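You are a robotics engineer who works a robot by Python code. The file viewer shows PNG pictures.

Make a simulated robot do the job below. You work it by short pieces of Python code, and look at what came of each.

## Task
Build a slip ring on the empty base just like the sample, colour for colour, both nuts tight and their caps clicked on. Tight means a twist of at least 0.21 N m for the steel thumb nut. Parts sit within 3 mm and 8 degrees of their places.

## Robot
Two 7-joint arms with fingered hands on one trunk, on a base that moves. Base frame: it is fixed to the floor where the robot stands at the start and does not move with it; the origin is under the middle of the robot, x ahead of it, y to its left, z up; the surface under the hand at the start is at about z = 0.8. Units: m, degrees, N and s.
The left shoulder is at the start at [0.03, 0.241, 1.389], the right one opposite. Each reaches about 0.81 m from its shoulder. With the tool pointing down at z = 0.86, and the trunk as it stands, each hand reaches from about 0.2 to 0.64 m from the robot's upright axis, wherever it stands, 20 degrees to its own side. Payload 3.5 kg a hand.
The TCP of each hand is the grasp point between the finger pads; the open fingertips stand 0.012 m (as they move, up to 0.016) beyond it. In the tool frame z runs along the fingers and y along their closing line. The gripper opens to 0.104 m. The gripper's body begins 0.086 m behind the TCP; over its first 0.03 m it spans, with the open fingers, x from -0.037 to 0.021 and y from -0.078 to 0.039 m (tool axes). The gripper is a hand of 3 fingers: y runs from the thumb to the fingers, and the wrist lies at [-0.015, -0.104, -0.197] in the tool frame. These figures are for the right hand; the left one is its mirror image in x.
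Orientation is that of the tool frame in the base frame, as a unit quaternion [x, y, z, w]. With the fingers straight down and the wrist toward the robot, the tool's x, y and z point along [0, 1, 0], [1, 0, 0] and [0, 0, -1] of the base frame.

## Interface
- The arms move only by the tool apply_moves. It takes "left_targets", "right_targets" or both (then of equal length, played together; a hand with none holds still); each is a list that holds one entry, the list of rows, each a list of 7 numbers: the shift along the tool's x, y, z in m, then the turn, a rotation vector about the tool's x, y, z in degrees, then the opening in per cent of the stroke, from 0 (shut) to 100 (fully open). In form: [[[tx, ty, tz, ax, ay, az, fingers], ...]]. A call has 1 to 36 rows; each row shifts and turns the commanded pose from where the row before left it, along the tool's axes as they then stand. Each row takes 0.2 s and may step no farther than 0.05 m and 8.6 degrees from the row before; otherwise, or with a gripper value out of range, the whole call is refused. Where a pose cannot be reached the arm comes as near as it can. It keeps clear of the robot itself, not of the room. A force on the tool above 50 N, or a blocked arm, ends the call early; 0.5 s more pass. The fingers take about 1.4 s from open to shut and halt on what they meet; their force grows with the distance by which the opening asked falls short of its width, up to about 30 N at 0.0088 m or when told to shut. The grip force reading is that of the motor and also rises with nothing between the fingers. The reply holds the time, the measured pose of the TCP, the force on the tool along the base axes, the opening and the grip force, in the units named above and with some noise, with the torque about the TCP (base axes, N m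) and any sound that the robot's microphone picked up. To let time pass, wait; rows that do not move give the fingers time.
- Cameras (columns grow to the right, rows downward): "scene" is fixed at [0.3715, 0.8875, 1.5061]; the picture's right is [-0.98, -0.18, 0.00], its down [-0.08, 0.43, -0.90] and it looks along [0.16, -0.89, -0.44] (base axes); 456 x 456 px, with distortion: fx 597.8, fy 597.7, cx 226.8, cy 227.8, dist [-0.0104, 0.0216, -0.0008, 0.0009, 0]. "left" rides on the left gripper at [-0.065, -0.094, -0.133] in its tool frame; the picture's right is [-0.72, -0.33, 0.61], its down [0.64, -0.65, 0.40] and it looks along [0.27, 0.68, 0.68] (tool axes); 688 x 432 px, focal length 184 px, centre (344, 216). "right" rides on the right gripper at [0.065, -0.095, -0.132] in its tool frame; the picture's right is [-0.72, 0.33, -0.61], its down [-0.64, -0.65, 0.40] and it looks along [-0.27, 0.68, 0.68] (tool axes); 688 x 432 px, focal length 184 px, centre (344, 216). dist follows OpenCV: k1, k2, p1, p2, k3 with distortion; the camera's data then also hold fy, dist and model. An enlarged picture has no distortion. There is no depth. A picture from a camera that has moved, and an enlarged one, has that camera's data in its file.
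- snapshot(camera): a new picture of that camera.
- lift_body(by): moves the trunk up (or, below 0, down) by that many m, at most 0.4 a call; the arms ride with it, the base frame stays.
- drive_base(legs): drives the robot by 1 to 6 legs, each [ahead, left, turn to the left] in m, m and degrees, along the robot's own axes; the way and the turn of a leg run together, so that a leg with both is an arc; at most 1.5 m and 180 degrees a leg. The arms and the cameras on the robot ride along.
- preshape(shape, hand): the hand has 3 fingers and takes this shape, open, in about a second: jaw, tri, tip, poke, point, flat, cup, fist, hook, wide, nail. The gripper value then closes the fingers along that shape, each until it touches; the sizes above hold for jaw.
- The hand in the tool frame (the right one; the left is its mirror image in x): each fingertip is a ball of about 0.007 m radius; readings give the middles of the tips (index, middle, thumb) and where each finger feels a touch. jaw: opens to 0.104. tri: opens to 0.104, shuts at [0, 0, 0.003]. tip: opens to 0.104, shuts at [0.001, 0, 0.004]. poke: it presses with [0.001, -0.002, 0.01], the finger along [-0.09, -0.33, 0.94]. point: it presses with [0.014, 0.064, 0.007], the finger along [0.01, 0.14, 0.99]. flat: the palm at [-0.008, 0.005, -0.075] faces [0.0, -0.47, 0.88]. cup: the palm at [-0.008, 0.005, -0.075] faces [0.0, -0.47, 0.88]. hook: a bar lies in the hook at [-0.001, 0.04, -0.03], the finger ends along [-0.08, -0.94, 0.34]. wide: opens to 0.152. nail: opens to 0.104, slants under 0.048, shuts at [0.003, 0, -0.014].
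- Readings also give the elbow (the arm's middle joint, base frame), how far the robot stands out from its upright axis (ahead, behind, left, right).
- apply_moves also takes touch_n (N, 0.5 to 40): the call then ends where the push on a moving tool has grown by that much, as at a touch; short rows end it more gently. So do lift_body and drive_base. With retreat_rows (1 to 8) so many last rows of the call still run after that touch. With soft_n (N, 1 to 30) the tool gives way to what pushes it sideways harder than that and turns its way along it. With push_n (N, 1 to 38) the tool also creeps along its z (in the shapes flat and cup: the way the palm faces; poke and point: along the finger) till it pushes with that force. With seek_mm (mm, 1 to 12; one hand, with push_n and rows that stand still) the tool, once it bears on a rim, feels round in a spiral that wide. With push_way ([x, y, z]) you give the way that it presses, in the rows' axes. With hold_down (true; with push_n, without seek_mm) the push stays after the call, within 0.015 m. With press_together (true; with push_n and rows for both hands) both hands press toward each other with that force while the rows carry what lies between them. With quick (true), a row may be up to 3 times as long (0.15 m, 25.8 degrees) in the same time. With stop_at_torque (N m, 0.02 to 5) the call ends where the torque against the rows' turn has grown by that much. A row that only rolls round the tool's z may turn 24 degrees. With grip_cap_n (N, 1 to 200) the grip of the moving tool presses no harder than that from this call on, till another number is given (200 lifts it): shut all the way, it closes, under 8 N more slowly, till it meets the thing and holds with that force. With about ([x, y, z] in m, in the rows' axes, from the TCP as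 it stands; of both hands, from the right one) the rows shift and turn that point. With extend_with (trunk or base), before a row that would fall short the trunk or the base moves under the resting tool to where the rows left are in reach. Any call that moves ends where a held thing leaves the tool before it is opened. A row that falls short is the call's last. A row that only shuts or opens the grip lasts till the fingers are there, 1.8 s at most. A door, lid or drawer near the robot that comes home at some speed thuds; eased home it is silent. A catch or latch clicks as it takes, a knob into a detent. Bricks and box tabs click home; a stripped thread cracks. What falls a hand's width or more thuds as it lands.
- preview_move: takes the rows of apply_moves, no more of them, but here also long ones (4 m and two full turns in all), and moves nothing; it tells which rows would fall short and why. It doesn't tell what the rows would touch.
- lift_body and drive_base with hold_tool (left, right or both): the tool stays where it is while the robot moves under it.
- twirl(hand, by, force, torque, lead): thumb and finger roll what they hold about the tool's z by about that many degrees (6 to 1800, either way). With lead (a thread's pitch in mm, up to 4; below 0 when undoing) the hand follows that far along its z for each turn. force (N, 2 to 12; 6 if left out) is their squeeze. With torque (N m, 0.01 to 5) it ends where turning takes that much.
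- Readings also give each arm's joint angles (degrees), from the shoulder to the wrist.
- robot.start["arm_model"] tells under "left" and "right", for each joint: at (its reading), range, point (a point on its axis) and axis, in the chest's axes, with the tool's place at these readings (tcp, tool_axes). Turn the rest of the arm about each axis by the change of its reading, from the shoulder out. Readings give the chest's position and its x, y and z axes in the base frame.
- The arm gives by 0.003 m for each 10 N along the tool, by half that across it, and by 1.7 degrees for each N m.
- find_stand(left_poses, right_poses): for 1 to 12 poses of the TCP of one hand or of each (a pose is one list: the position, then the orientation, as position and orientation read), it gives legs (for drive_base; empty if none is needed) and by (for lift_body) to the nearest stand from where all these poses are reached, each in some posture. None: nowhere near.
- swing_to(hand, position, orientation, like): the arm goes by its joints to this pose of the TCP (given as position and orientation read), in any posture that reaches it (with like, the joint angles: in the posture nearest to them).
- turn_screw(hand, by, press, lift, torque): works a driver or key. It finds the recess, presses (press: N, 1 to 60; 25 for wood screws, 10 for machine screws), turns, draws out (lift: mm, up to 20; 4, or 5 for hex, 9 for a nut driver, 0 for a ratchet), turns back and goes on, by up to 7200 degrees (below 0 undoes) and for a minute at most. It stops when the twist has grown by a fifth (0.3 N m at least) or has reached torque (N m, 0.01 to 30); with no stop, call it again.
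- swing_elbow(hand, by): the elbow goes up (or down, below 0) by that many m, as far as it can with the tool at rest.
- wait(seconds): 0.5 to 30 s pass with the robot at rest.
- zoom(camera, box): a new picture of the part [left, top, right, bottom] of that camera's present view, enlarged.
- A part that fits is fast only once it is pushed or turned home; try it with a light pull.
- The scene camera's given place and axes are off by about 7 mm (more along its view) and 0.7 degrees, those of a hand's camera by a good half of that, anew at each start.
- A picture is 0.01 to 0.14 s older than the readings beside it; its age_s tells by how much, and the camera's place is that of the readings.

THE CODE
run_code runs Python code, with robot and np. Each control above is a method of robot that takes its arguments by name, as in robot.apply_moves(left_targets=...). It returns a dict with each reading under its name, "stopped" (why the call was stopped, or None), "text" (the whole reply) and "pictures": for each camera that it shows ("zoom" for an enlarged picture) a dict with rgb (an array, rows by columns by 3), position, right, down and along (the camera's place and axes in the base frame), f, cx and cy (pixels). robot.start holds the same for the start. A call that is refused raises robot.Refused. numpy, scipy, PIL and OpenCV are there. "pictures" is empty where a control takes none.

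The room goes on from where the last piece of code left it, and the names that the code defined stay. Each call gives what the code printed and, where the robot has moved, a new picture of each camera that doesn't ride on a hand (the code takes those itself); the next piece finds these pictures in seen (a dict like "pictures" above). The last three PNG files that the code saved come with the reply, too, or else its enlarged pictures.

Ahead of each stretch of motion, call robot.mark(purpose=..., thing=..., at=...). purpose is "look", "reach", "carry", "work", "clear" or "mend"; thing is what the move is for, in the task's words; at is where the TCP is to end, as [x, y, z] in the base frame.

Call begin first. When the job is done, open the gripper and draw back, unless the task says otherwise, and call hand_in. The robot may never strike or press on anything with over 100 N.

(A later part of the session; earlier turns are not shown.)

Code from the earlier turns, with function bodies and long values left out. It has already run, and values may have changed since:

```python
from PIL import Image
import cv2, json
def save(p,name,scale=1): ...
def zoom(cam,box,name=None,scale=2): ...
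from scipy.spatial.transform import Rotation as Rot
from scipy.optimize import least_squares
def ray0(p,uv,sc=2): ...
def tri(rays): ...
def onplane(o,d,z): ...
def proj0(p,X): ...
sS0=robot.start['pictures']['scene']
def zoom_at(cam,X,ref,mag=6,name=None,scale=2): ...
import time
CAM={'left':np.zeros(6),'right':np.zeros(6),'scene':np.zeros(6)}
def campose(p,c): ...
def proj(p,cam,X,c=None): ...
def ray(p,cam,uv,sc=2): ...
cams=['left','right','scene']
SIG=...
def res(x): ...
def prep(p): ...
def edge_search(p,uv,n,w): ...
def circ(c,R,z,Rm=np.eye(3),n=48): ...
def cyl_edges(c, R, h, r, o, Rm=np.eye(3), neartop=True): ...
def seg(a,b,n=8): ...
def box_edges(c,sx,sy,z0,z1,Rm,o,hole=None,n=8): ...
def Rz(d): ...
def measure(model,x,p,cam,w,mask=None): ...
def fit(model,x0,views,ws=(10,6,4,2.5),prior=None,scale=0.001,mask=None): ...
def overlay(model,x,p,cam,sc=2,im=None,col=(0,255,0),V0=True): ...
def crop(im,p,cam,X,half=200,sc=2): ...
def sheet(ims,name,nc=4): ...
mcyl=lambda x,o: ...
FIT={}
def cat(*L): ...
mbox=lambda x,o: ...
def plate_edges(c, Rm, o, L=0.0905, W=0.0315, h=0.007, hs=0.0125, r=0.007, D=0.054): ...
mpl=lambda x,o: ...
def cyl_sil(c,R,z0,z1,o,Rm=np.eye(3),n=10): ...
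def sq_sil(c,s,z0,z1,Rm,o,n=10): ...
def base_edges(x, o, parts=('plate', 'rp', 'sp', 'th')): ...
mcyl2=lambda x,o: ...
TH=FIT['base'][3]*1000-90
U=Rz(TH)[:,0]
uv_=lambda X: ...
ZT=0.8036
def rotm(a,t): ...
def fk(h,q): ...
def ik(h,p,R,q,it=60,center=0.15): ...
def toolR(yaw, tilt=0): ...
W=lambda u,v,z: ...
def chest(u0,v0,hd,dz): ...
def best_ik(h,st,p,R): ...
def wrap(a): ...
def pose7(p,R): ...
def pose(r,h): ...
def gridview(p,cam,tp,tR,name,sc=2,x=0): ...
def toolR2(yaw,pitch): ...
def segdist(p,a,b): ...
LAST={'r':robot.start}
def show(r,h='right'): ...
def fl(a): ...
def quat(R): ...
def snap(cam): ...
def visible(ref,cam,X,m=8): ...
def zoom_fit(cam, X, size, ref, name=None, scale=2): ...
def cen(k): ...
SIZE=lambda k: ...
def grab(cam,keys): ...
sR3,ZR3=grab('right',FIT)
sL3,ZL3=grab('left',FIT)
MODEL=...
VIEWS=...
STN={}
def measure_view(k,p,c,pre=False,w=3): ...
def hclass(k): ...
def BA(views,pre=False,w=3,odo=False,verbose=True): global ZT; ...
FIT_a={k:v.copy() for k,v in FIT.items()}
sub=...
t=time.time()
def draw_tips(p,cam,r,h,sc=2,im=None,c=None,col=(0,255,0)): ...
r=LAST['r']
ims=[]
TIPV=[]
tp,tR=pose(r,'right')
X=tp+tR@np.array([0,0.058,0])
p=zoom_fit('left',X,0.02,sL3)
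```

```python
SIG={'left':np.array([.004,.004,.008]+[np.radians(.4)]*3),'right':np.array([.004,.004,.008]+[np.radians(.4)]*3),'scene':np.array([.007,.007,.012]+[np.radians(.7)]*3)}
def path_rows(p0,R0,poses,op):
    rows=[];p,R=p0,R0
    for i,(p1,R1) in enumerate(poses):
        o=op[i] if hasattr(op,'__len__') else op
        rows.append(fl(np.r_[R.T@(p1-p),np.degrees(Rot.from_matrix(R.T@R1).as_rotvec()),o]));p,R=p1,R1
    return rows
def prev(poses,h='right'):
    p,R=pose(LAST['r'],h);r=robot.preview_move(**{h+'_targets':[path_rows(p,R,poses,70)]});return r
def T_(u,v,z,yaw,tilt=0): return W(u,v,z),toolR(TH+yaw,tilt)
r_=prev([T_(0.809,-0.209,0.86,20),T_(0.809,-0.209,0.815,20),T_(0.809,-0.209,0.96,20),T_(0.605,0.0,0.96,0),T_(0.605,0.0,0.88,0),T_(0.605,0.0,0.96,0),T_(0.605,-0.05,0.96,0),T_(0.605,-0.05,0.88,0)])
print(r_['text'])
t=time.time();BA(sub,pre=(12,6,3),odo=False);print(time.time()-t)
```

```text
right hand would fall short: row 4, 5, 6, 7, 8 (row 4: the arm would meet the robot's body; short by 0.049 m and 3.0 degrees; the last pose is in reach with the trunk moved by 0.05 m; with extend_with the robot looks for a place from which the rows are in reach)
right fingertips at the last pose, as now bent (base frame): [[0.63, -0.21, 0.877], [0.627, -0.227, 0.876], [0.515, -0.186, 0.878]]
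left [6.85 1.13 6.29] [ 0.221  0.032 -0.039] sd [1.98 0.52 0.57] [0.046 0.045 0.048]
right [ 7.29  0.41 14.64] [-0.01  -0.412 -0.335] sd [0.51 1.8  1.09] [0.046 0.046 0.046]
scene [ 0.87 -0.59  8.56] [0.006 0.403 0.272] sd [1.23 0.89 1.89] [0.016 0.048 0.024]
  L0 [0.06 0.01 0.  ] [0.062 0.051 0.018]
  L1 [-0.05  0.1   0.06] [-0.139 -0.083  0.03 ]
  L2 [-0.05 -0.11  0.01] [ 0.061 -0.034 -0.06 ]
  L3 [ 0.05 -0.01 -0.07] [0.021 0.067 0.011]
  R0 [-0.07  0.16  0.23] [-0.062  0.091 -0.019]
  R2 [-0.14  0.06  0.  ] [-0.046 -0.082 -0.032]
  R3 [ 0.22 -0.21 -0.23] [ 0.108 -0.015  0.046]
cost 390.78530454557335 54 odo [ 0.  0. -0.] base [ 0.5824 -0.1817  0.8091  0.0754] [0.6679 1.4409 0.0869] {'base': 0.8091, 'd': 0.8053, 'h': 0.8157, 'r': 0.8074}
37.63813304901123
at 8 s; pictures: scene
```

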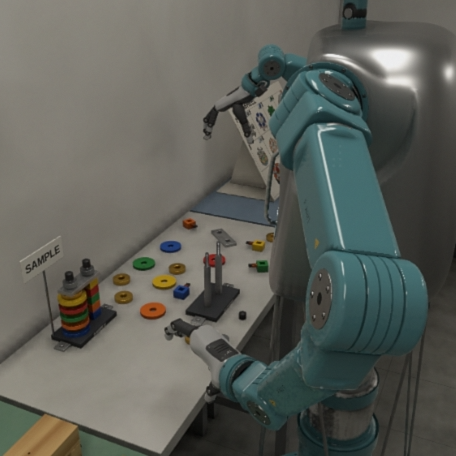

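```python
def cur_st():
    x,y,hd=LAST['r']['robot x, y, heading'];a=uv_(np.array([x,y,0]));return (a[0],a[1],hd-TH,LAST['r']['chest position'][2]-1.3895)
def chest2(u0,v0,hd,dz):
    Rb=Rz(TH+hd);return W(u0,v0,0)+Rb@np.array([0.007-0.155*dz,0,1.3895+dz]),Rb@rotm(np.array([0,1.,0]),0.0273-0.41*dz)
def emul(st,poses):
    c0,R0=chest2(*cur_st());c1,R1=chest2(*st);M=R0@R1.T
    return [(c0+M@(p-c1),M@R) for p,R in poses]
def ptxt(st,poses):
    t=prev(emul(st,poses))['text'].split('\n')[0]
    if 'fall short' not in t: return 'ok'
    import re
    m=re.search(r'fall short: (row [\d, ]+) \(row \d+: ([^;]*); short by ([\d.]+) m and ([\d.]+)',t)
    return (m.group(1)[4:]+'|'+m.group(2)[-14:]+'|'+m.group(3)+'/'+m.group(4)) if m else t[:120]
print(cur_st())
postsP=[T_(0.7,-0.2,0.96,0),T_(0.608,0.0,0.96,0),T_(0.608,0.0,0.88,0),T_(0.608,0.0,0.96,0),T_(0.608,-0.052,0.96,0),T_(0.608,-0.052,0.88,0)]
t=time.time()
for st in [(0.3165,-0.03,4.6,0),(0.3165,-0.03,4.6,-0.04),(0.28,-0.03,4.6,-0.09),(0.26,-0.03,4.6,-0.09),(0.24,-0.03,4.6,-0.09),(0.22,-0.03,4.6,-0.12),(0.28,0.05,4.6,-0.09),(0.26,0.05,0,-0.13),(0.3,0.10,0,-0.09),(0.3,0.05,20,-0.09)]:
    print(st,ptxt(st,postsP))
print(time.time()-t)
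```

```text
(np.float64(0.3166897837264416), np.float64(-0.029593257395894683), np.float64(4.559998092174116), -0.08919999999999995)
(0.3165, -0.03, 4.6, 0) 2, 5|e robot's body|0.021/0.0
(0.3165, -0.03, 4.6, -0.04) 2, 3, 4, 5, 6|e robot's body|0.048/0.0
(0.28, -0.03, 4.6, -0.09) ok
(0.26, -0.03, 4.6, -0.09) ok
(0.24, -0.03, 4.6, -0.09) ok
(0.22, -0.03, 4.6, -0.12) ok
(0.28, 0.05, 4.6, -0.09) ok
(0.26, 0.05, 0, -0.13) ok
(0.3, 0.1, 0, -0.09) 5| the shoulder)|0.024/0.0
(0.3, 0.05, 20, -0.09) 1, 2, 3, 4, 5, 6| the shoulder)|0.013/2.0
3.6306064128875732
at 8 s; pictures: scene
```

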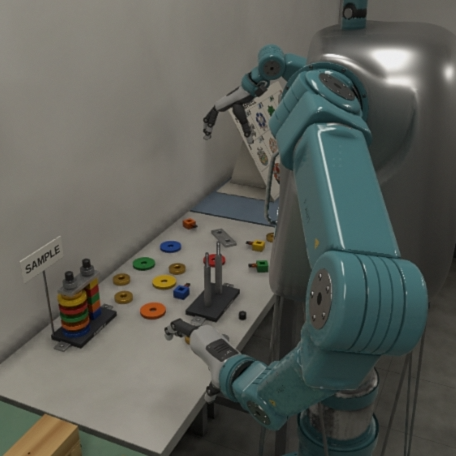

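```python
def UV(k): return uv_(FIT[k][:3])
for k in FIT:
    if k not in {v[0] for v in sub}:
        FIT[k]=FIT[k].copy();FIT[k][:3]=FIT_a[k][:3]+(FIT['base'][:3]-FIT_a['base'][:3])
print({k:UV(k).round(3).tolist() for k in FIT})
home=[T_(0.7,-0.2,0.96,0),T_(0.608,0.0,0.96,0)]
def pickP(k,yaw,tilt=0):
    u,v,_=UV(k);n=max(1,int(abs(yaw)//45)+1)
    return home+[T_(0.608+(u-0.608)*i/n,v*i/n,0.97,yaw*i/n,tilt*i/n) for i in range(1,n+1)]+[T_(u,v,0.86,yaw,tilt),T_(u,v,0.812,yaw,tilt)]
tests=[('hB',178),('hO',62),('hG',-61),('hY',-86),('hR',-5),('plate',-131),('dG',30),('rC',30),('rA',0),('dO',-30),('nut1',60),('cap1',80)]
for st in [(0.28,-0.03,4.6,-0.09),(0.28,0.0,4.6,-0.13),(0.28,0.03,4.6,-0.13),(0.27,0.02,8,-0.16),(0.28,0.06,6,-0.12),(0.26,0.03,6,-0.2)]:
    print(st,'posts',ptxt(st,postsP))
    print('    ',[(k,s_) for k,y in tests for s_ in[ptxt(st,pickP(k,y))] if s_!='ok'])
```

```text
{'dO': [0.711, 0.054, 0.805], 'dY': [0.747, -0.056, 0.805], 'dG': [0.834, -0.11, 0.805], 'dB': [0.819, -0.214, 0.805], 'dR': [0.687, -0.195, 0.805], 'rA': [0.588, 0.102, 0.807], 'rB': [0.794, 0.037, 0.807], 'rC': [0.841, -0.025, 0.807], 'rD': [0.749, -0.12, 0.807], 'rE': [0.599, -0.368, 0.807], 'hG': [0.568, -0.207, 0.816], 'hY': [0.614, -0.301, 0.816], 'hR': [0.547, -0.29, 0.816], 'hO': [0.833, -0.343, 0.816], 'hB': [0.687, -0.027, 0.816], 'plate': [0.718, -0.315, 0.806], 'base': [0.61, -0.027, 0.809], 'nut1': [0.534, 0.093, 0.812], 'nut2': [0.536, -0.338, 0.814], 'cap1': [0.532, -0.003, 0.811], 'cap2': [0.547, -0.381, 0.811]}
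(0.28, -0.03, 4.6, -0.09) posts ok
     [('hB', '8|m is stretched|0.011/0.0'), ('hG', "3, 4, 5, 6|e robot's body|0.094/27.0"), ('hY', "3, 4, 5|e robot's body|0.116/34.0"), ('hR', "3, 4, 5|e robot's body|0.27/4.0"), ('plate', "3, 4, 5, 6, 7|e robot's body|0.056/23.0"), ('rA', "3|e robot's body|0.057/0.0"), ('dO', "3|e robot's body|0.031/8.0"), ('nut1', "3, 4, 5, 6|e robot's body|0.053/26.0"), ('cap1', "3, 4, 5, 6|e robot's body|0.031/31.0")]
(0.28, 0.0, 4.6, -0.13) posts ok
     [('hG', "3, 4, 5, 6|e robot's body|0.104/30.0"), ('hR', "3, 4, 5|e robot's body|0.293/5.0"), ('plate', '5, 6, 7| the shoulder)|0.108/43.0'), ('rA', "3, 4, 5|e robot's body|0.1/0.0"), ('nut1', "3, 4, 5, 6|e robot's body|0.059/29.0"), ('cap1', "3, 4, 5, 6|e robot's body|0.039/39.0")]
(0.28, 0.03, 4.6, -0.13) posts 5| the shoulder)|0.006/0.0
     [('hG', '3, 4, 5| the shoulder)|0.037/10.0'), ('hY', '3, 4| the shoulder)|0.042/12.0'), ('hR', '3, 4, 5| the shoulder)|0.257/4.0'), ('plate', '5, 6| the shoulder)|0.075/29.0'), ('rA', "3, 4, 5|e robot's body|0.092/0.0"), ('nut1', "3, 4, 5, 6|e robot's body|0.05/24.0"), ('cap1', "3, 4, 5, 6|e robot's body|0.027/28.0")]
(0.27, 0.02, 8, -0.16) posts 2, 5| the shoulder)|0.172/0.0
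     [('hB', '2, 3| the shoulder)|0.172/0.0'), ('hO', '2| the shoulder)|0.172/0.0'), ('hG', '2, 3, 4, 5| the shoulder)|0.172/0.0'), ('hY', '2, 3, 4, 5| the shoulder)|0.172/0.0'), ('hR', '2, 3, 4, 5| the shoulder)|0.172/0.0'), ('plate', '2, 5, 6, 7| the shoulder)|0.172/0.0'), ('dG', '2| the shoulder)|0.172/0.0'), ('rC', '2| the shoulder)|0.172/0.0'), ('rA', '2, 4, 5| the shoulder)|0.172/0.0'), ('dO', '2| the shoulder)|0.172/0.0'), ('nut1', '2, 3, 4, 5, 6| the shoulder)|0.172/0.0'), ('cap1', '2, 3, 4, 5| the shoulder)|0.172/0.0')]
(0.28, 0.06, 6, -0.12) posts 2, 5| the shoulder)|0.099/0.0
     [('hB', '2| the shoulder)|0.099/0.0'), ('hO', '2| the shoulder)|0.099/0.0'), ('hG', '2, 3, 4, 5| the shoulder)|0.099/0.0'), ('hY', '2, 3, 4| the shoulder)|0.099/0.0'), ('hR', '2, 3, 4, 5| the shoulder)|0.099/0.0'), ('plate', '2, 5| the shoulder)|0.099/0.0'), ('dG', '2| the shoulder)|0.099/0.0'), ('rC', '2| the shoulder)|0.099/0.0'), ('rA', '2, 3, 4, 5| the shoulder)|0.099/0.0'), ('dO', '2| the shoulder)|0.099/0.0'), ('nut1', '2, 3, 4, 5, 6| the shoulder)|0.099/0.0'), ('cap1', '2, 3, 4, 5, 6| the shoulder)|0.099/0.0')]
(0.26, 0.03, 6, -0.2) posts 2, 5, 6| the shoulder)|0.164/0.0
     [('hB', '2, 3| the shoulder)|0.164/0.0'), ('hO', '2, 3| the shoulder)|0.164/0.0'), ('hG', '2, 3, 4, 5, 6| the shoulder)|0.164/0.0'), ('hY', '2, 3, 4, 5| the shoulder)|0.164/0.0'), ('hR', '2, 3, 4, 5| the shoulder)|0.164/0.0'), ('plate', '2, 3, 6, 7| the shoulder)|0.164/0.0'), ('dG', '2| the shoulder)|0.164/0.0'), ('rC', '2| the shoulder)|0.164/0.0'), ('rA', '2| the shoulder)|0.164/0.0'), ('dO', '2| the shoulder)|0.164/0.0'), ('nut1', '2, 3, 4, 5, 6| the shoulder)|0.164/0.0'), ('cap1', '2, 3, 4, 5, 6| the shoulder)|0.164/0.0')]
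at 8 s; pictures: scene
```

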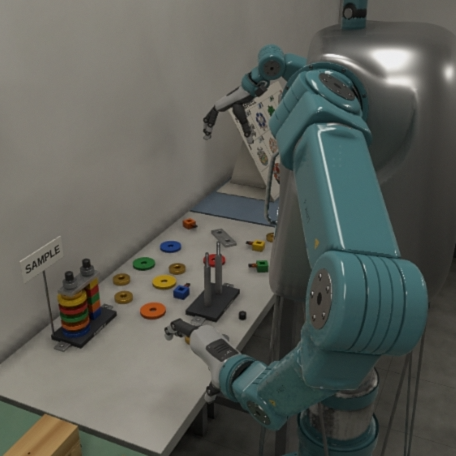

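```python
def pickQ(k,yaw,tilt=0):
    u,v,_=UV(k)
    if v<-0.15:
        P=[T_(0.7,-0.2,0.96,0),T_((0.7+u)/2,(-0.2+v)/2,0.92,yaw/2)]
    else:
        P=home+[T_((0.608+u)/2,v/2,0.965,yaw/2),T_(u,v,0.955,yaw)]
    return P+[T_(u,v,0.86,yaw,tilt),T_(u,v,0.812,yaw,tilt)]
tests2=[('hO',62),('hG',-61),('hY',-86),('hR',-5),('plate',-131),('dG',20),('rB',20),('rA',20),('dO',-20),('dO',80),('rE',0),('nut2',20),('nut1',45),('cap1',60)]
print('present: round post yaw',[(y,ptxt(cur_st(),[T_(0.7,-0.2,0.96,y),T_(0.608,0.0,0.96,y),T_(0.608,0.0,0.88,y)])) for y in(20,30,40,50)])
print('present: hB',ptxt(cur_st(),[T_(0.7,-0.2,0.96,40),T_(0.608,0,0.96,40),T_(0.64,-0.02,0.97,90),T_(0.67,-0.027,0.97,135),T_(0.687,-0.027,0.96,178),T_(0.687,-0.027,0.812,178)]))
for st in [(0.24,-0.03,4.6,-0.09),(0.24,-0.03,4.6,-0.14),(0.22,-0.06,4.6,-0.14),(0.24,0.0,0,-0.14),(0.22,0.0,-5,-0.14),(0.20,-0.03,0,-0.09),(0.18,-0.03,0,-0.12)]:
    print(st,'posts',ptxt(st,postsP))
    print('    ',[(k,y,s_) for k,y in tests2 for s_ in[ptxt(st,pickQ(k,y))] if s_!='ok'])
```

```text
present: round post yaw [(20, "2, 3|e robot's body|0.038/0.0"), (30, "2, 3|e robot's body|0.051/0.0"), (40, "2, 3|e robot's body|0.044/0.0"), (50, "2, 3|e robot's body|0.029/0.0")]
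present: hB 2, 3|e robot's body|0.044/0.0
(0.24, -0.03, 4.6, -0.09) posts ok
     [('hO', 62, '4|m is stretched|0.035/0.0'), ('cap1', 60, "4|e robot's body|0.022/16.0")]
(0.24, -0.03, 4.6, -0.14) posts ok
     [('nut1', 45, "4, 5|e robot's body|0.015/6.0"), ('cap1', 60, "4, 5, 6|e robot's body|0.035/26.0")]
(0.22, -0.06, 4.6, -0.14) posts ok
     [('cap1', 60, "4|e robot's body|0.007/6.0")]
(0.24, 0.0, 0, -0.14) posts ok
     [('hO', 62, '4|m is stretched|0.031/0.0'), ('nut1', 45, "4, 5, 6|e robot's body|0.037/14.0"), ('cap1', 60, "4, 5, 6|e robot's body|0.037/28.0")]
(0.22, 0.0, -5, -0.14) posts ok
     [('hO', 62, '3, 4|m is stretched|0.022/6.0'), ('nut1', 45, "4|e robot's body|0.005/2.0")]
(0.2, -0.03, 0, -0.09) posts ok
     [('hO', 62, '3, 4|m is stretched|0.035/10.0'), ('plate', -131, '4|m is stretched|0.045/1.0'), ('dG', 20, '6|m is stretched|0.003/0.0'), ('rB', 20, '6| the shoulder)|0.03/0.0'), ('dO', -20, "6|e robot's body|0.006/0.0"), ('dO', 80, '6|m is stretched|0.006/0.0')]
(0.18, -0.03, 0, -0.12) posts ok
     [('hO', 62, '3, 4|m is stretched|0.037/10.0'), ('plate', -131, '3, 4|m is stretched|0.004/2.0'), ('rB', 20, '6|m is stretched|0.025/0.0')]
at 8 s; pictures: scene
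```

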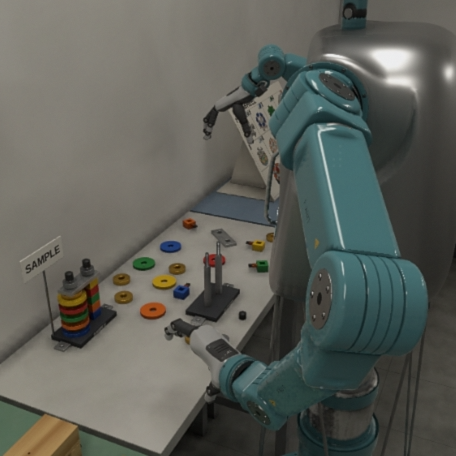

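```python
def hBP(tl=0): return [T_(0.7,-0.2,0.95,0),T_(0.61,-0.054,0.95,0),T_(0.625,-0.05,0.96,45),T_(0.65,-0.04,0.96,90),T_(0.67,-0.03,0.96,135),T_(0.687,-0.027,0.93,178,tl),T_(0.687,-0.027,0.812,178,tl)]
postsP=[T_(0.7,-0.2,0.95,0),T_(0.61,0.0,0.952,0),T_(0.61,0.0,0.875,0),T_(0.61,0.0,0.952,0),T_(0.61,-0.054,0.955,0),T_(0.61,-0.054,0.875,0)]
t=time.time()
for u0 in(0.25,0.265,0.28):
  for v0 in(-0.03,0.0):
    for hd,dz in((4.6,-0.135),(4.6,-0.165),(12,-0.135),(12,-0.165)):
        st=(u0,v0,hd,dz);a=ptxt(st,postsP);b=ptxt(st,hBP())
        print(st,a,'|| hB',b, [(k,s_) for k,y in [('hO',62),('hG',-61),('hY',-86),('hR',-5),('plate',-131),('dO',-20),('rA',20)] for s_ in[ptxt(st,pickQ(k,y))] if s_!='ok'] if a==b=='ok' else '')
print(time.time()-t)
```

```text
(0.25, -0.03, 4.6, -0.135) ok || hB 7|m is stretched|0.008/0.0 
(0.25, -0.03, 4.6, -0.165) ok || hB ok [('hR', '2, 3, 4| the shoulder)|0.023/1.0'), ('plate', '3| the shoulder)|0.013/11.0')]
(0.25, -0.03, 12, -0.135) ok || hB ok [('hR', '2, 3, 4| the shoulder)|0.037/1.0'), ('plate', '3| the shoulder)|0.016/14.0')]
(0.25, -0.03, 12, -0.165) ok || hB ok [('hG', '2, 3| the shoulder)|0.036/14.0'), ('hR', '2, 3, 4| the shoulder)|0.069/2.0'), ('plate', '3, 4| the shoulder)|0.026/21.0')]
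(0.25, 0.0, 4.6, -0.135) ok || hB ok []
(0.25, 0.0, 4.6, -0.165) ok || hB ok [('hR', '2, 3, 4| the shoulder)|0.021/1.0'), ('plate', '3| the shoulder)|0.003/3.0')]
(0.25, 0.0, 12, -0.135) ok || hB ok [('hR', '2, 3| the shoulder)|0.038/1.0')]
(0.25, 0.0, 12, -0.165) 5| the shoulder)|0.008/0.0 || hB 2, 3| the shoulder)|0.116/0.0 
(0.265, -0.03, 4.6, -0.135) ok || hB ok [('hR', '2, 3| the shoulder)|0.011/0.0'), ('plate', '3| the shoulder)|0.01/10.0')]
(0.265, -0.03, 4.6, -0.165) ok || hB ok [('hG', '3| the shoulder)|0.011/4.0'), ('hR', '2, 3, 4| the shoulder)|0.045/1.0'), ('plate', '3, 4| the shoulder)|0.021/17.0')]
(0.265, -0.03, 12, -0.135) ok || hB ok [('hR', '2, 3, 4| the shoulder)|0.062/1.0'), ('plate', '3, 4| the shoulder)|0.026/21.0')]
(0.265, -0.03, 12, -0.165) ok || hB 2, 3| the shoulder)|0.139/0.0 
(0.265, 0.0, 4.6, -0.135) ok || hB ok [('hR', '2, 3| the shoulder)|0.007/0.0')]
(0.265, 0.0, 4.6, -0.165) ok || hB ok [('hR', '2, 3, 4| the shoulder)|0.047/1.0'), ('plate', '3| the shoulder)|0.01/9.0')]
(0.265, 0.0, 12, -0.135) ok || hB 2, 3| the shoulder)|0.106/0.0 
(0.265, 0.0, 12, -0.165) 2, 5| the shoulder)|0.203/0.0 || hB 2, 3, 4| the shoulder)|0.16/0.0 
(0.28, -0.03, 4.6, -0.135) ok || hB ok [('hR', '2, 3, 4| the shoulder)|0.037/1.0'), ('plate', '3, 4| the shoulder)|0.019/16.0'), ('rA', "3, 4, 5, 6|e robot's body|0.036/7.0")]
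(0.28, -0.03, 4.6, -0.165) 3, 4, 6|e robot's body|0.055/0.0 || hB ok 
(0.28, -0.03, 12, -0.135) ok || hB 2, 3| the shoulder)|0.129/0.0 
(0.28, -0.03, 12, -0.165) 1, 2, 3, 4, 5, 6| the shoulder)|0.019/2.0 || hB 1, 2, 3, 4| the shoulder)|0.019/2.0 
(0.28, 0.0, 4.6, -0.135) ok || hB ok [('hR', '2, 3| the shoulder)|0.037/1.0'), ('plate', '3| the shoulder)|0.009/8.0'), ('rA', "3, 4, 5, 6|e robot's body|0.048/9.0")]
(0.28, 0.0, 4.6, -0.165) 3, 4|e robot's body|0.062/0.0 || hB 2, 3| the shoulder)|0.107/0.0 
(0.28, 0.0, 12, -0.135) 2, 5| the shoulder)|0.194/0.0 || hB 2, 3, 4| the shoulder)|0.154/0.0 
(0.28, 0.0, 12, -0.165) 1, 2, 3, 4, 5, 6| the shoulder)|0.021/2.0 || hB 1, 2, 3, 4| the shoulder)|0.021/2.0 
53.70311880111694
at 8 s; pictures: scene
```

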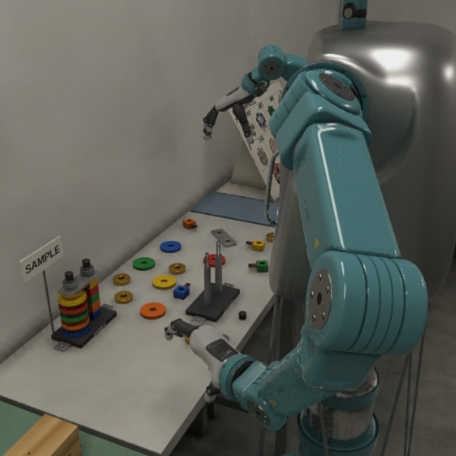

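```python
robot.mark(purpose='reach',thing='blue disc (stand that leaves room for the wrist over the posts)',at=fl(W(0.69,-0.38,0.99)))
r=show(robot.drive_base(legs=[[-0.0596,0.0269,0.9]],hold_tool='left'))
sR4,ZR4=grab('right',FIT)
r=show(robot.lift_body(by=-0.048,hold_tool='left'));print(cur_st(),r['left_position'],r['chest axes'])
sR5,ZR5=grab('right',FIT);sL5,ZL5=grab('left',['base']);save(sL5,'a.png',2);save(sR5,'b.png',2)
print(ptxt(cur_st(),postsP),ptxt(cur_st(),hBP()),ptxt(cur_st(),pickQ('hO',62)))
```

```text
t 10.3 stop: None | uvz [ 0.6909 -0.3798  1.0401] yaw 5.52 lean [ 0.09 -0.07] F [-0.4, 0.0, -0.3] T [-0.01, 0.01, 0.01] open 0.1036 grip 0.2
   tips [[0.0058, 0.0579, 0.0032], [-0.011, 0.0588, 0.0041], [-0.0003, -0.0599, 0.0015]] q [-9.8, 61.8, 18.7, 125.3, 54.1, -74.0, 23.6] chest [0.2681, -0.0756, 1.3015]
t 11.7 stop: None | uvz [ 0.691  -0.38    0.9924] yaw 5.52 lean [0. 0.] F [0.4, 0.4, -0.3] T [0.02, -0.01, 0.0] open 0.1036 grip 0.0
   tips [[0.0058, 0.0579, 0.0032], [-0.011, 0.0588, 0.0041], [-0.0003, -0.0599, 0.0015]] q [-10.1, 58.7, 22.0, 127.1, 53.5, -76.2, 21.7] chest [0.2771, -0.0767, 1.2539]
(np.float64(0.25495946694566235), np.float64(-0.010386540077606086), np.float64(5.559998092174116), -0.13559999999999994) [0.557, 0.1278, 0.8798] [[0.9826, -0.1609, -0.0924], [0.1616, 0.9869, 0.0], [0.0912, -0.0149, 0.9957]]
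ok ok ok
at 12 s; pictures: scene, a.png, b.png
```

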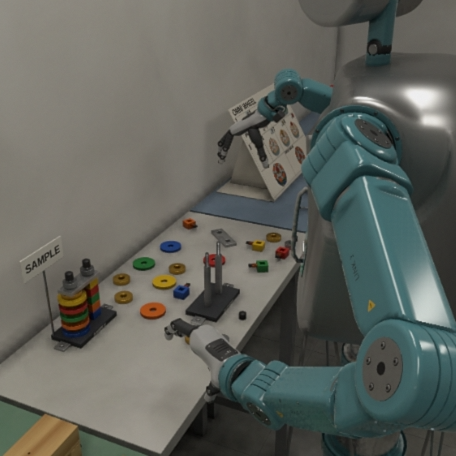

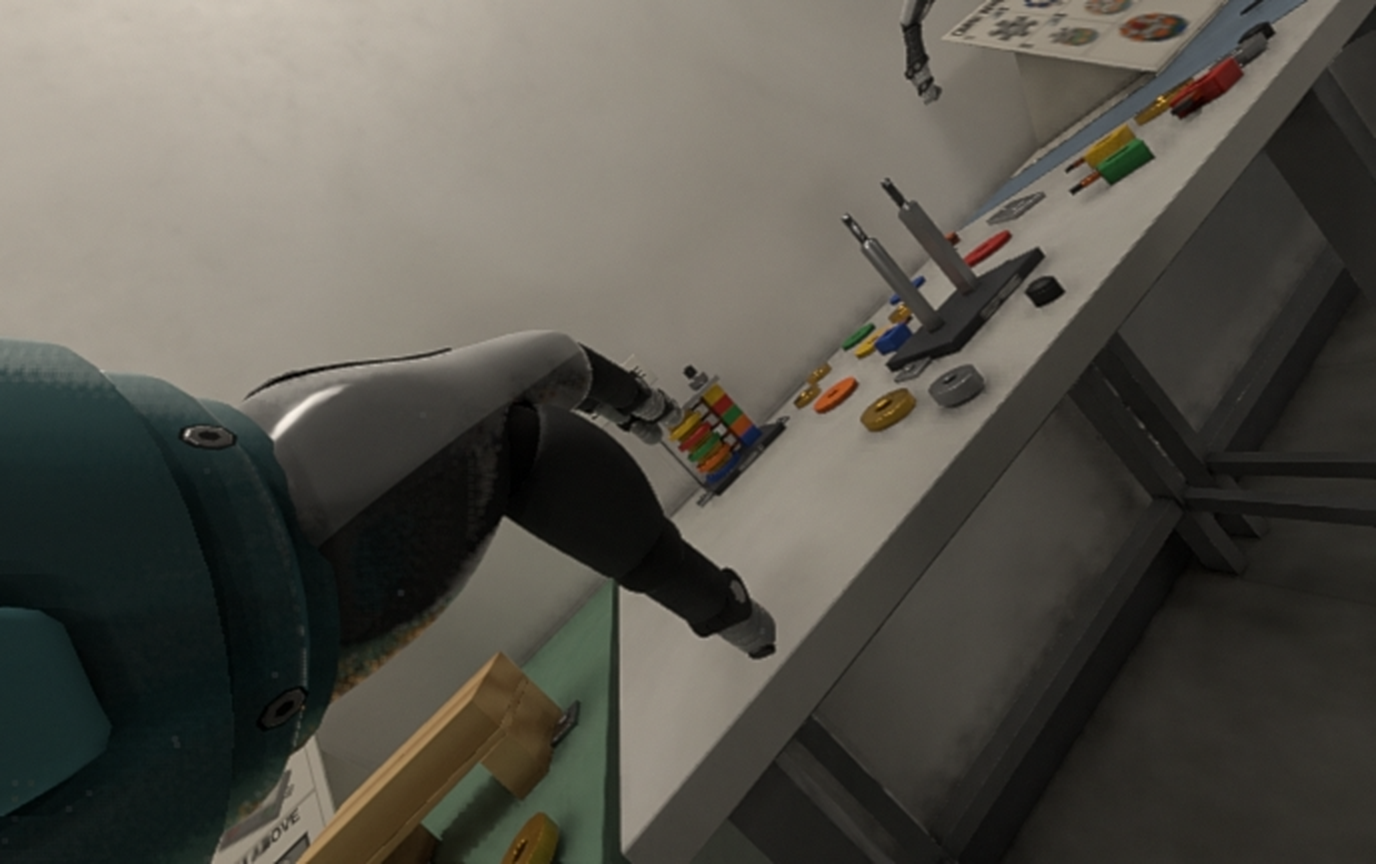

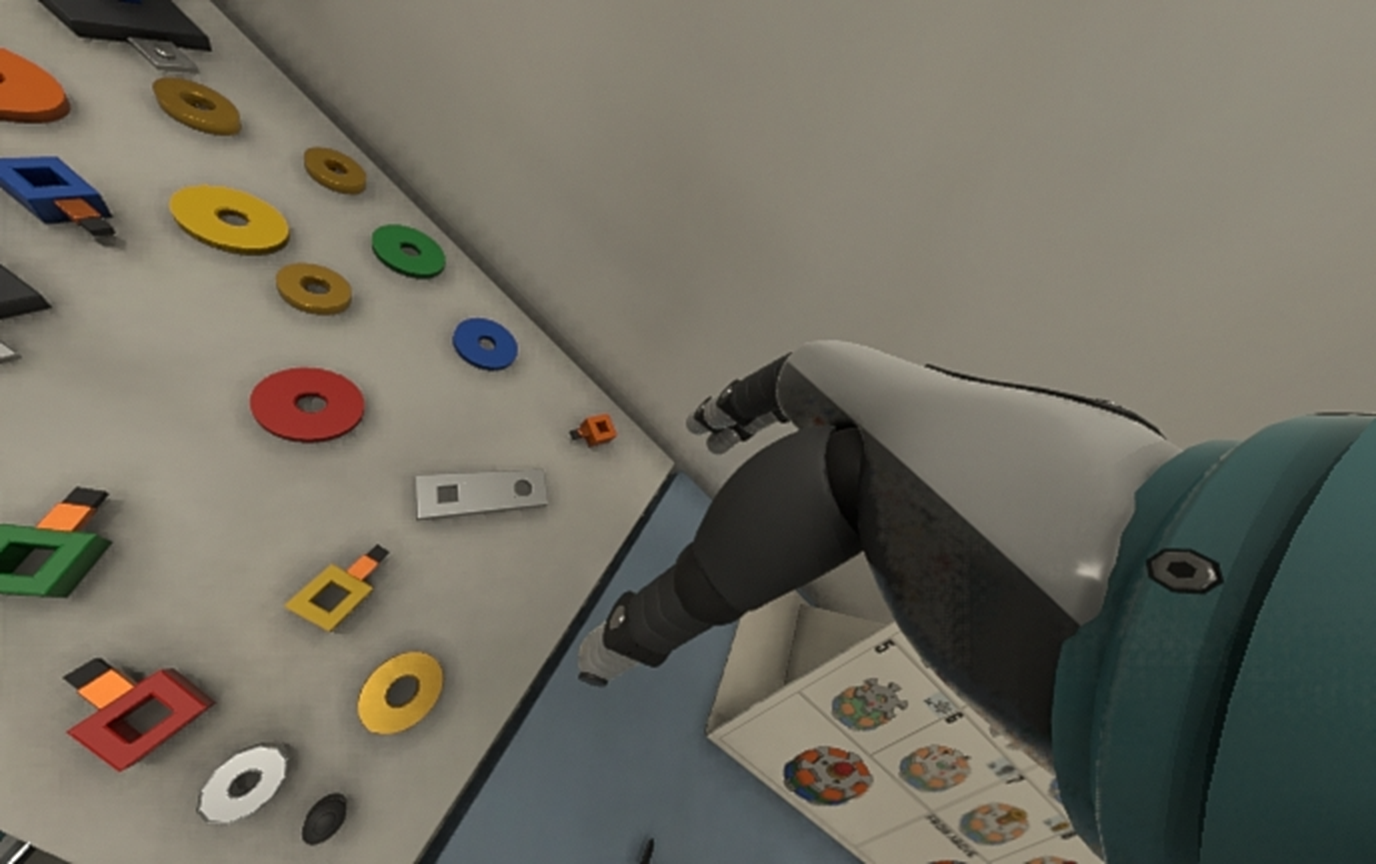

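```python
pw=zoom('left',[440,230,660,400],'a.png')
pw2=zoom('right',[300,200,400,280],'b.png')
for k,p in ZR4.items():
    if k in('dO','dB','dR','dG','hY','hO','hG','hR','rE','rB'):VIEWS.append((k,p,'right','R4'))
for k,p in ZR5.items():
    if k in('dB','dR','dG','hY','hO','hG','hR','rE','rB','plate','rC','rD','dY','nut2','cap2'):VIEWS.append((k,p,'right','R5'))
VIEWS.append(('base',ZL5['base'],'left','L5'))
for s_ in('R2','R3','R4','R5'):
    out=[]
    for k,p,c,ss in VIEWS:
        if ss==s_ and k in('dB','dR','hY','hO'):
            x0=FIT[k];m=lambda x,o:MODEL[k](np.r_[x0[:3]+x,x0[3:]],o)
            x,q=fit(m,np.zeros(3),[(p,c)],ws=(20,12,6,3),prior=lambda x:x/[0.01,0.01,1e-5])
            out.append((k,(x[:2]*1000).round(1).tolist(),q[1]))
    print(s_,*out)
```

```text
R2 ('dB', [1.0, -0.4], 0.26) ('dR', [0.9, -0.2], 0.46) ('hY', [0.8, -0.3], 0.19) ('hO', [1.0, -0.4], 0.2)
R3 ('dB', [-1.0, -0.8], 0.18) ('dR', [-0.7, -0.8], 0.31) ('hY', [-0.5, -0.5], 0.2) ('hO', [-1.0, -0.4], 0.2)
R4 ('dB', [-0.0, 0.6], 0.24) ('dR', [-0.1, 0.7], 0.5) ('hY', [-0.2, 0.5], 0.28) ('hO', [-0.1, 0.5], 0.14)
R5 ('dB', [-0.3, 0.1], 0.29) ('dR', [0.1, -0.2], 0.2) ('hY', [0.5, -0.0], 0.22) ('hO', [-0.1, 0.6], 0.17)
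at 12 s; pictures: a.png, b.png
```

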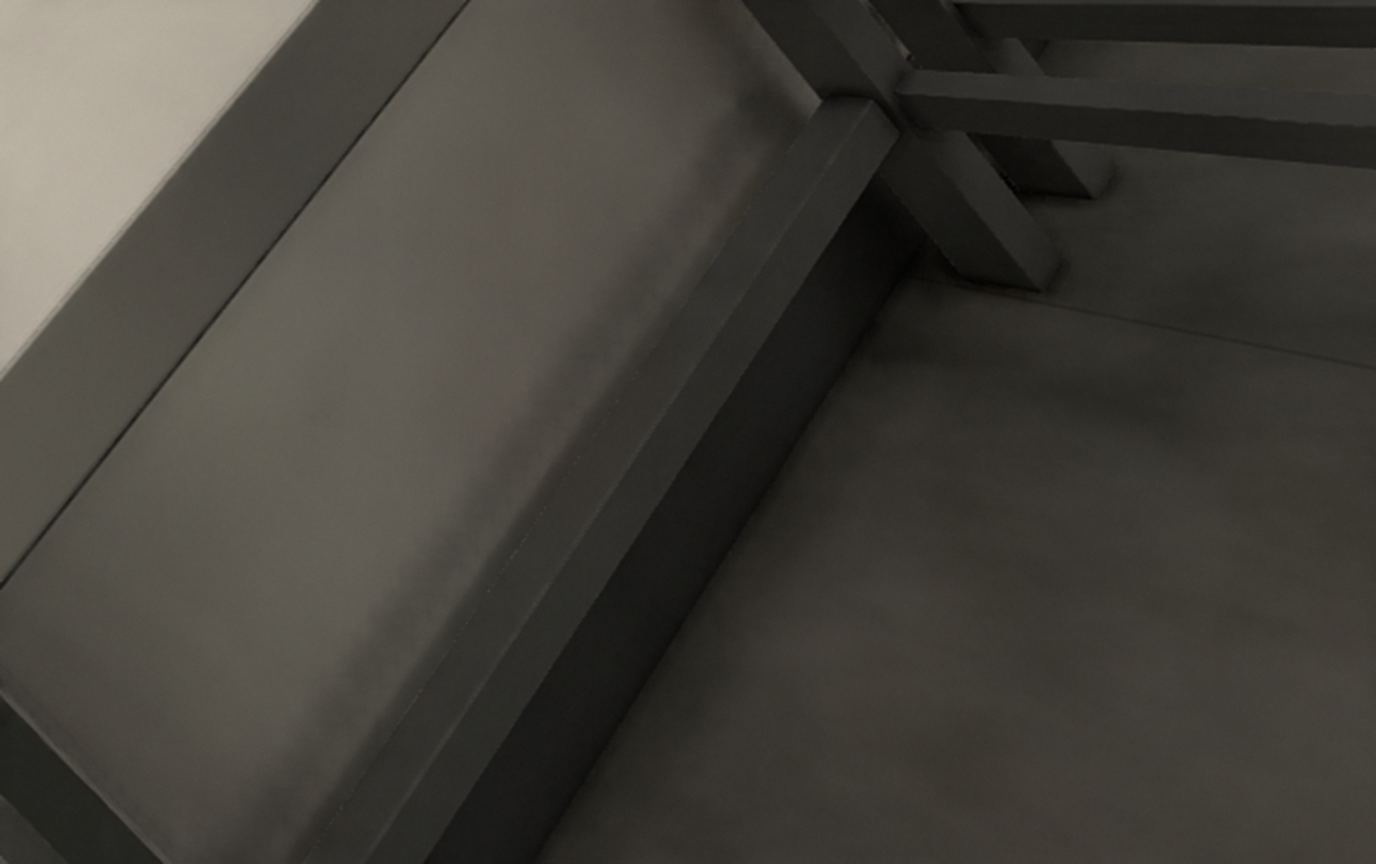

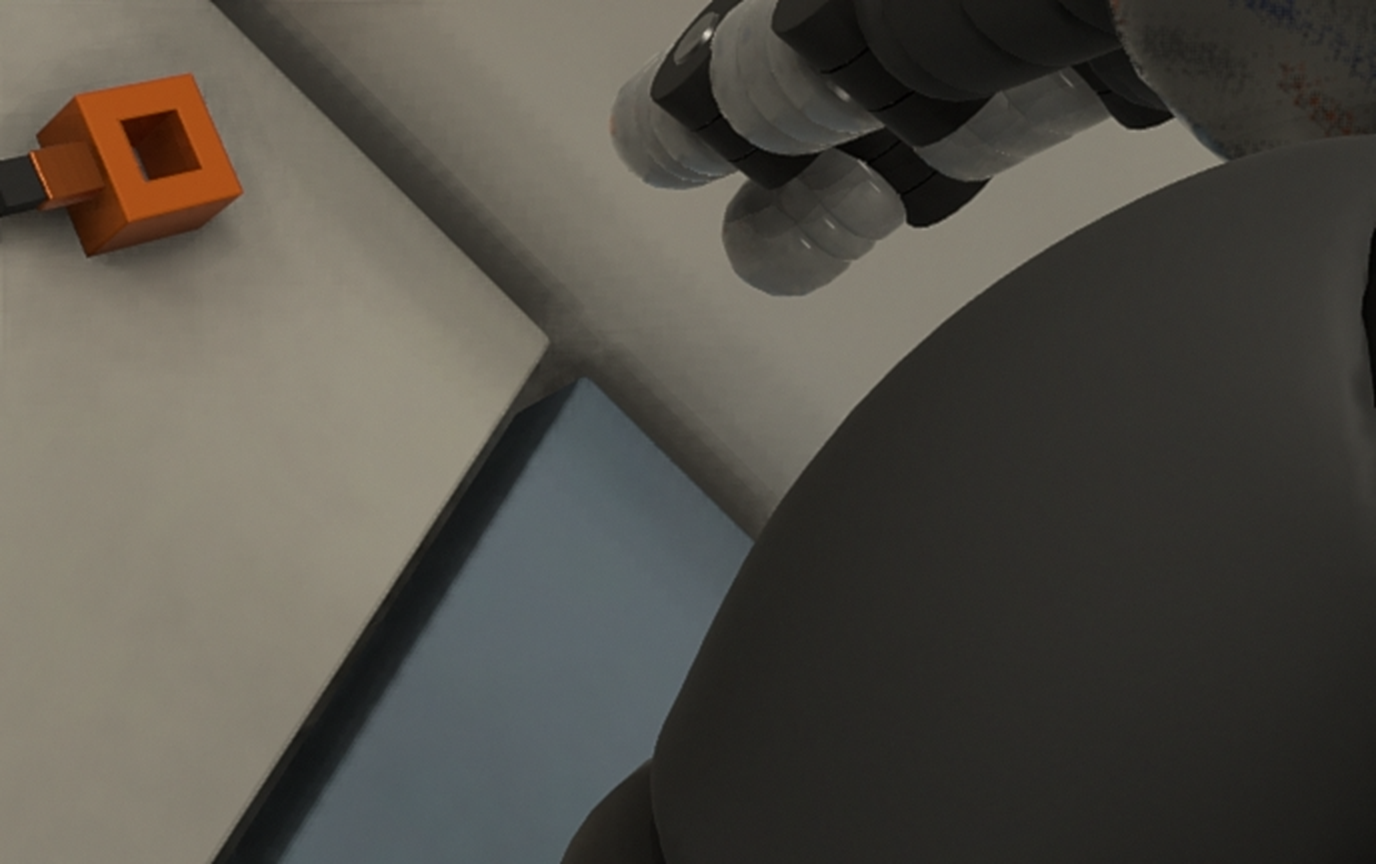

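```python
print('skirting',[uv_(onplane(*ray(pw,'left',q),0)) for q in[(912,268),(720,570),(540,860)]])
print('table back',[uv_(onplane(*ray(pw2,'right',q),0.7985)) for q in[(210,2),(549,342)]])
print('leg',[uv_(onplane(*ray(pw,'left',q),0)) for q in[(965,280),(1040,291)]])
from scipy.interpolate import PchipInterpolator
def smooth_path(p0,R0,way,vmax=0.04,wmax=8.0,blend=0.02,amax=0.014,vend=0.004):
    """way: list of (p,R[,blend]); rounds the corners, eases in and out; returns list of poses"""
    P=[p0]+[w[0] for w in way];Rs=[R0]+[w[1] for w in way]
    seglen=[];rv=[]
    for i in range(len(way)):
        a=Rot.from_matrix(Rs[i+1]@Rs[i].T).as_rotvec();rv.append(a)
        seglen.append(max(np.linalg.norm(P[i+1]-P[i]),np.degrees(np.linalg.norm(a))/wmax*vmax,1e-5))
    S=np.r_[0,np.cumsum(seglen)];s=np.linspace(0,S[-1],1200)
    bl=[min(way[i][2] if len(way[i])>2 else blend,seglen[i]*0.95,seglen[i+1]*0.95) for i in range(len(way)-1)]
    def ramp(x,b): return np.maximum(x,0) if b<=1e-6 else np.where(x<-b,0,np.where(x>b,x,(x+b)**2/(4*b)))
    Fr=[]
    for i in range(len(way)):
        a=s if i==0 else ramp(s-S[i],bl[i-1]);b=0 if i==len(way)-1 else ramp(s-S[i+1],bl[i])
        Fr.append((a-b)/seglen[i])
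    Fr=np.array(Fr).T
    pts=p0+Fr@np.diff(P,axis=0)
    rr=Rot.from_matrix(np.tile(R0,(len(s),1,1)))
    for i in range(len(way)): rr=Rot.from_rotvec(Fr[:,i:i+1]*rv[i])*rr
    ds=np.maximum(np.linalg.norm(np.diff(pts,axis=0),axis=1),np.degrees((rr[1:]*rr[:-1].inv()).magnitude())/wmax*vmax)+1e-9
    L=np.r_[0,np.cumsum(ds)];mid=(L[1:]+L[:-1])/2
    v=np.minimum(vmax,np.minimum(np.sqrt(vend**2+2*amax*mid),np.sqrt(vend**2+2*amax*0.7*(L[-1]-mid))))
    T=np.r_[0,np.cumsum(ds/v)];n=max(1,int(np.ceil(T[-1])))
    ii=np.clip(np.searchsorted(T,np.linspace(0,T[-1],n+1)[1:]-1e-9),0,len(s)-1);ii[-1]=len(s)-1
    return [(pts[i],rr[int(i)].as_matrix()) for i in ii]
OPEN={'v':100.}
def pct(w): return float(np.clip(w/0.104*100,0,100))
# the hand as balls, tool frame
def hand_balls(w):
    B=[]
    def cap(a,b,r0,r1,n=5):
        for t in np.linspace(0,1,n): B.append([*(np.array(a)*(1-t)+np.array(b)*t),r0*(1-t)+r1*t])
    yt=w/2+0.007;yk=0.035+0.03*w/0.104
    for xt,xk in((0.006,0.014),(-0.011,-0.018)):
        cap((xt,yt,0.005),(xk,yk,-0.037),0.0075,0.009);cap((xk,yk,-0.037),(xk,0.027,-0.078),0.009,0.011)
    cap((0,-yt,0.004),(0,-0.032,-0.075),0.0075,0.016,7)
    for x in(0.008,-0.016): cap((x,0.025,-0.082),(x-0.004,-0.055,-0.115),0.014,0.02,7)
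    cap((-0.015,-0.062,-0.142),(-0.015,-0.104,-0.197),0.037,0.042,4)
    B.append([0.06,-0.098,-0.132,0.024]);B.append([0.03,-0.09,-0.135,0.02])
    return np.array(B)
def posts():
    x=FIT['base'];d=Rz(x[3]*1000)[:,0]*x[8]/2;return x[:3]+d,x[:3]-d
WALL=0.89
def clearance(poses,w):
    B=hand_balls(w);rp,sp=posts();out={}
    sm=rp+W(0.204,0.184,0),sp+W(0.204,0.184,0)
    obs=[('rp',rp,0.007,0.126),('sp',sp,0.008,0.126),('sample_r',sm[0],0.028,0.132),('sample_s',sm[1],0.024,0.132)]
    for p,R in poses:
        X=p+B[:,:3]@R.T
        for n,c,r_,h in obs:
            d=np.hypot(np.maximum(np.linalg.norm(X[:,:2]-c[:2],axis=1)-r_,0),np.maximum(X[:,2]-c[2]-h,0))-B[:,3];out[n]=min(out.get(n,9),d.min())
        out['wall']=min(out.get('wall',9),(WALL-X@U-B[:,3]).min())
    return {k:round(float(v)*1000) for k,v in out.items() if v<0.04}
def plan(way,op=None,opspan=(0,1),**kw):
    p0,R0=pose(LAST['r'],'right');ps=smooth_path(p0,R0,way,**kw);n=len(ps)
    o0=OPEN['v'];o1=o0 if op is None else op
    f=np.clip((np.arange(1,n+1)/n-opspan[0])/(opspan[1]-opspan[0]),0,1)
    return ps,path_rows(p0,R0,ps,o0+(o1-o0)*f)
def check(ps,rows,w):
    print(len(rows),'rows; clear',clearance(ps,w),'|',robot.preview_move(right_targets=[rows[:36]])['text'].split('\n')[0][:260])
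def run(rows,**kw):
    r=robot.apply_moves(right_targets=[rows],**kw);OPEN['v']=rows[-1][6];return show(r)
ZT=FIT['hB'][2]-0.018
def grasp_pose(k,yaw,z,off=(-0.002,0)):
    R=toolR(TH+yaw);p=FIT[k][:3].copy();p[2]=z;return p-R@np.array([off[0],off[1],0]),R
for yw in(20,35,50):
    g=grasp_pose('dB',yw,ZT+0.012);print(yw,clearance([g],0.07))
print(ZT)
```

```text
skirting [array([ 0.8835, -0.3762,  0.    ]), array([ 0.8842, -0.0852,  0.    ]), array([0.883 , 0.1563, 0.    ])]
table back [array([ 0.8812, -0.3298,  0.7985]), array([ 0.881 , -0.4323,  0.7985])]
leg [array([ 0.857 , -0.3746,  0.    ]), array([ 0.824 , -0.3777,  0.    ])]
20 {'wall': 5}
35 {'wall': 8}
50 {'wall': 15}
0.797798033837861
at 12 s; pictures: none, as the robot has not moved
```

```python
WALL=0.889
def up(g,dz,*b): return (g[0]+[0,0,dz],g[1],*b)
g=grasp_pose('dB',38,ZT+0.014)
ps,rows=plan([up(g,0.07,0.04),up(g,0.03)],op=pct(0.068),opspan=(0,0.7))
check(ps,rows,0.068)
robot.mark(purpose='reach',thing='blue disc',at=fl(g[0]))
r=run(rows);print('aim',uv_(ps[-1][0]))
sR6,ZR6=grab('right',FIT);save(sR6,'a.png',2)
im=overlay(mcyl,FIT['dB'],ZR6['dB'],'right');Image.fromarray(draw_tips(ZR6['dB'],'right',r,'right',im=im,col=(255,255,0))).save('b.png')
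pS6=zoom_fit('scene',g[0]+[0,0,0.02],0.05,sS0);Image.fromarray(draw_tips(pS6,'scene',r,'right')).save('c.png')
```

```text
10 rows; clear {'wall': 9} | every row is in reach
t 14.2 stop: None | uvz [ 0.8187 -0.2115  0.8412] yaw 38.02 lean [0.15 0.07] F [-1.1, -0.3, -0.4] T [0.0, 0.0, -0.04] open 0.0686 grip 0.0
   tips [[0.0059, 0.0409, 0.004], [-0.0119, 0.0414, 0.0042], [-0.0001, -0.0412, 0.003]] q [32.5, 35.1, -28.9, 84.6, 51.1, -58.7, -14.9] chest [0.2773, -0.0767, 1.2538]
    {"right joints allow a turn about the tool's z of": [150.0, -70.0]}
aim [ 0.8174 -0.2122  0.8418]
at 14 s; pictures: scene, a.png, b.png, c.png
```

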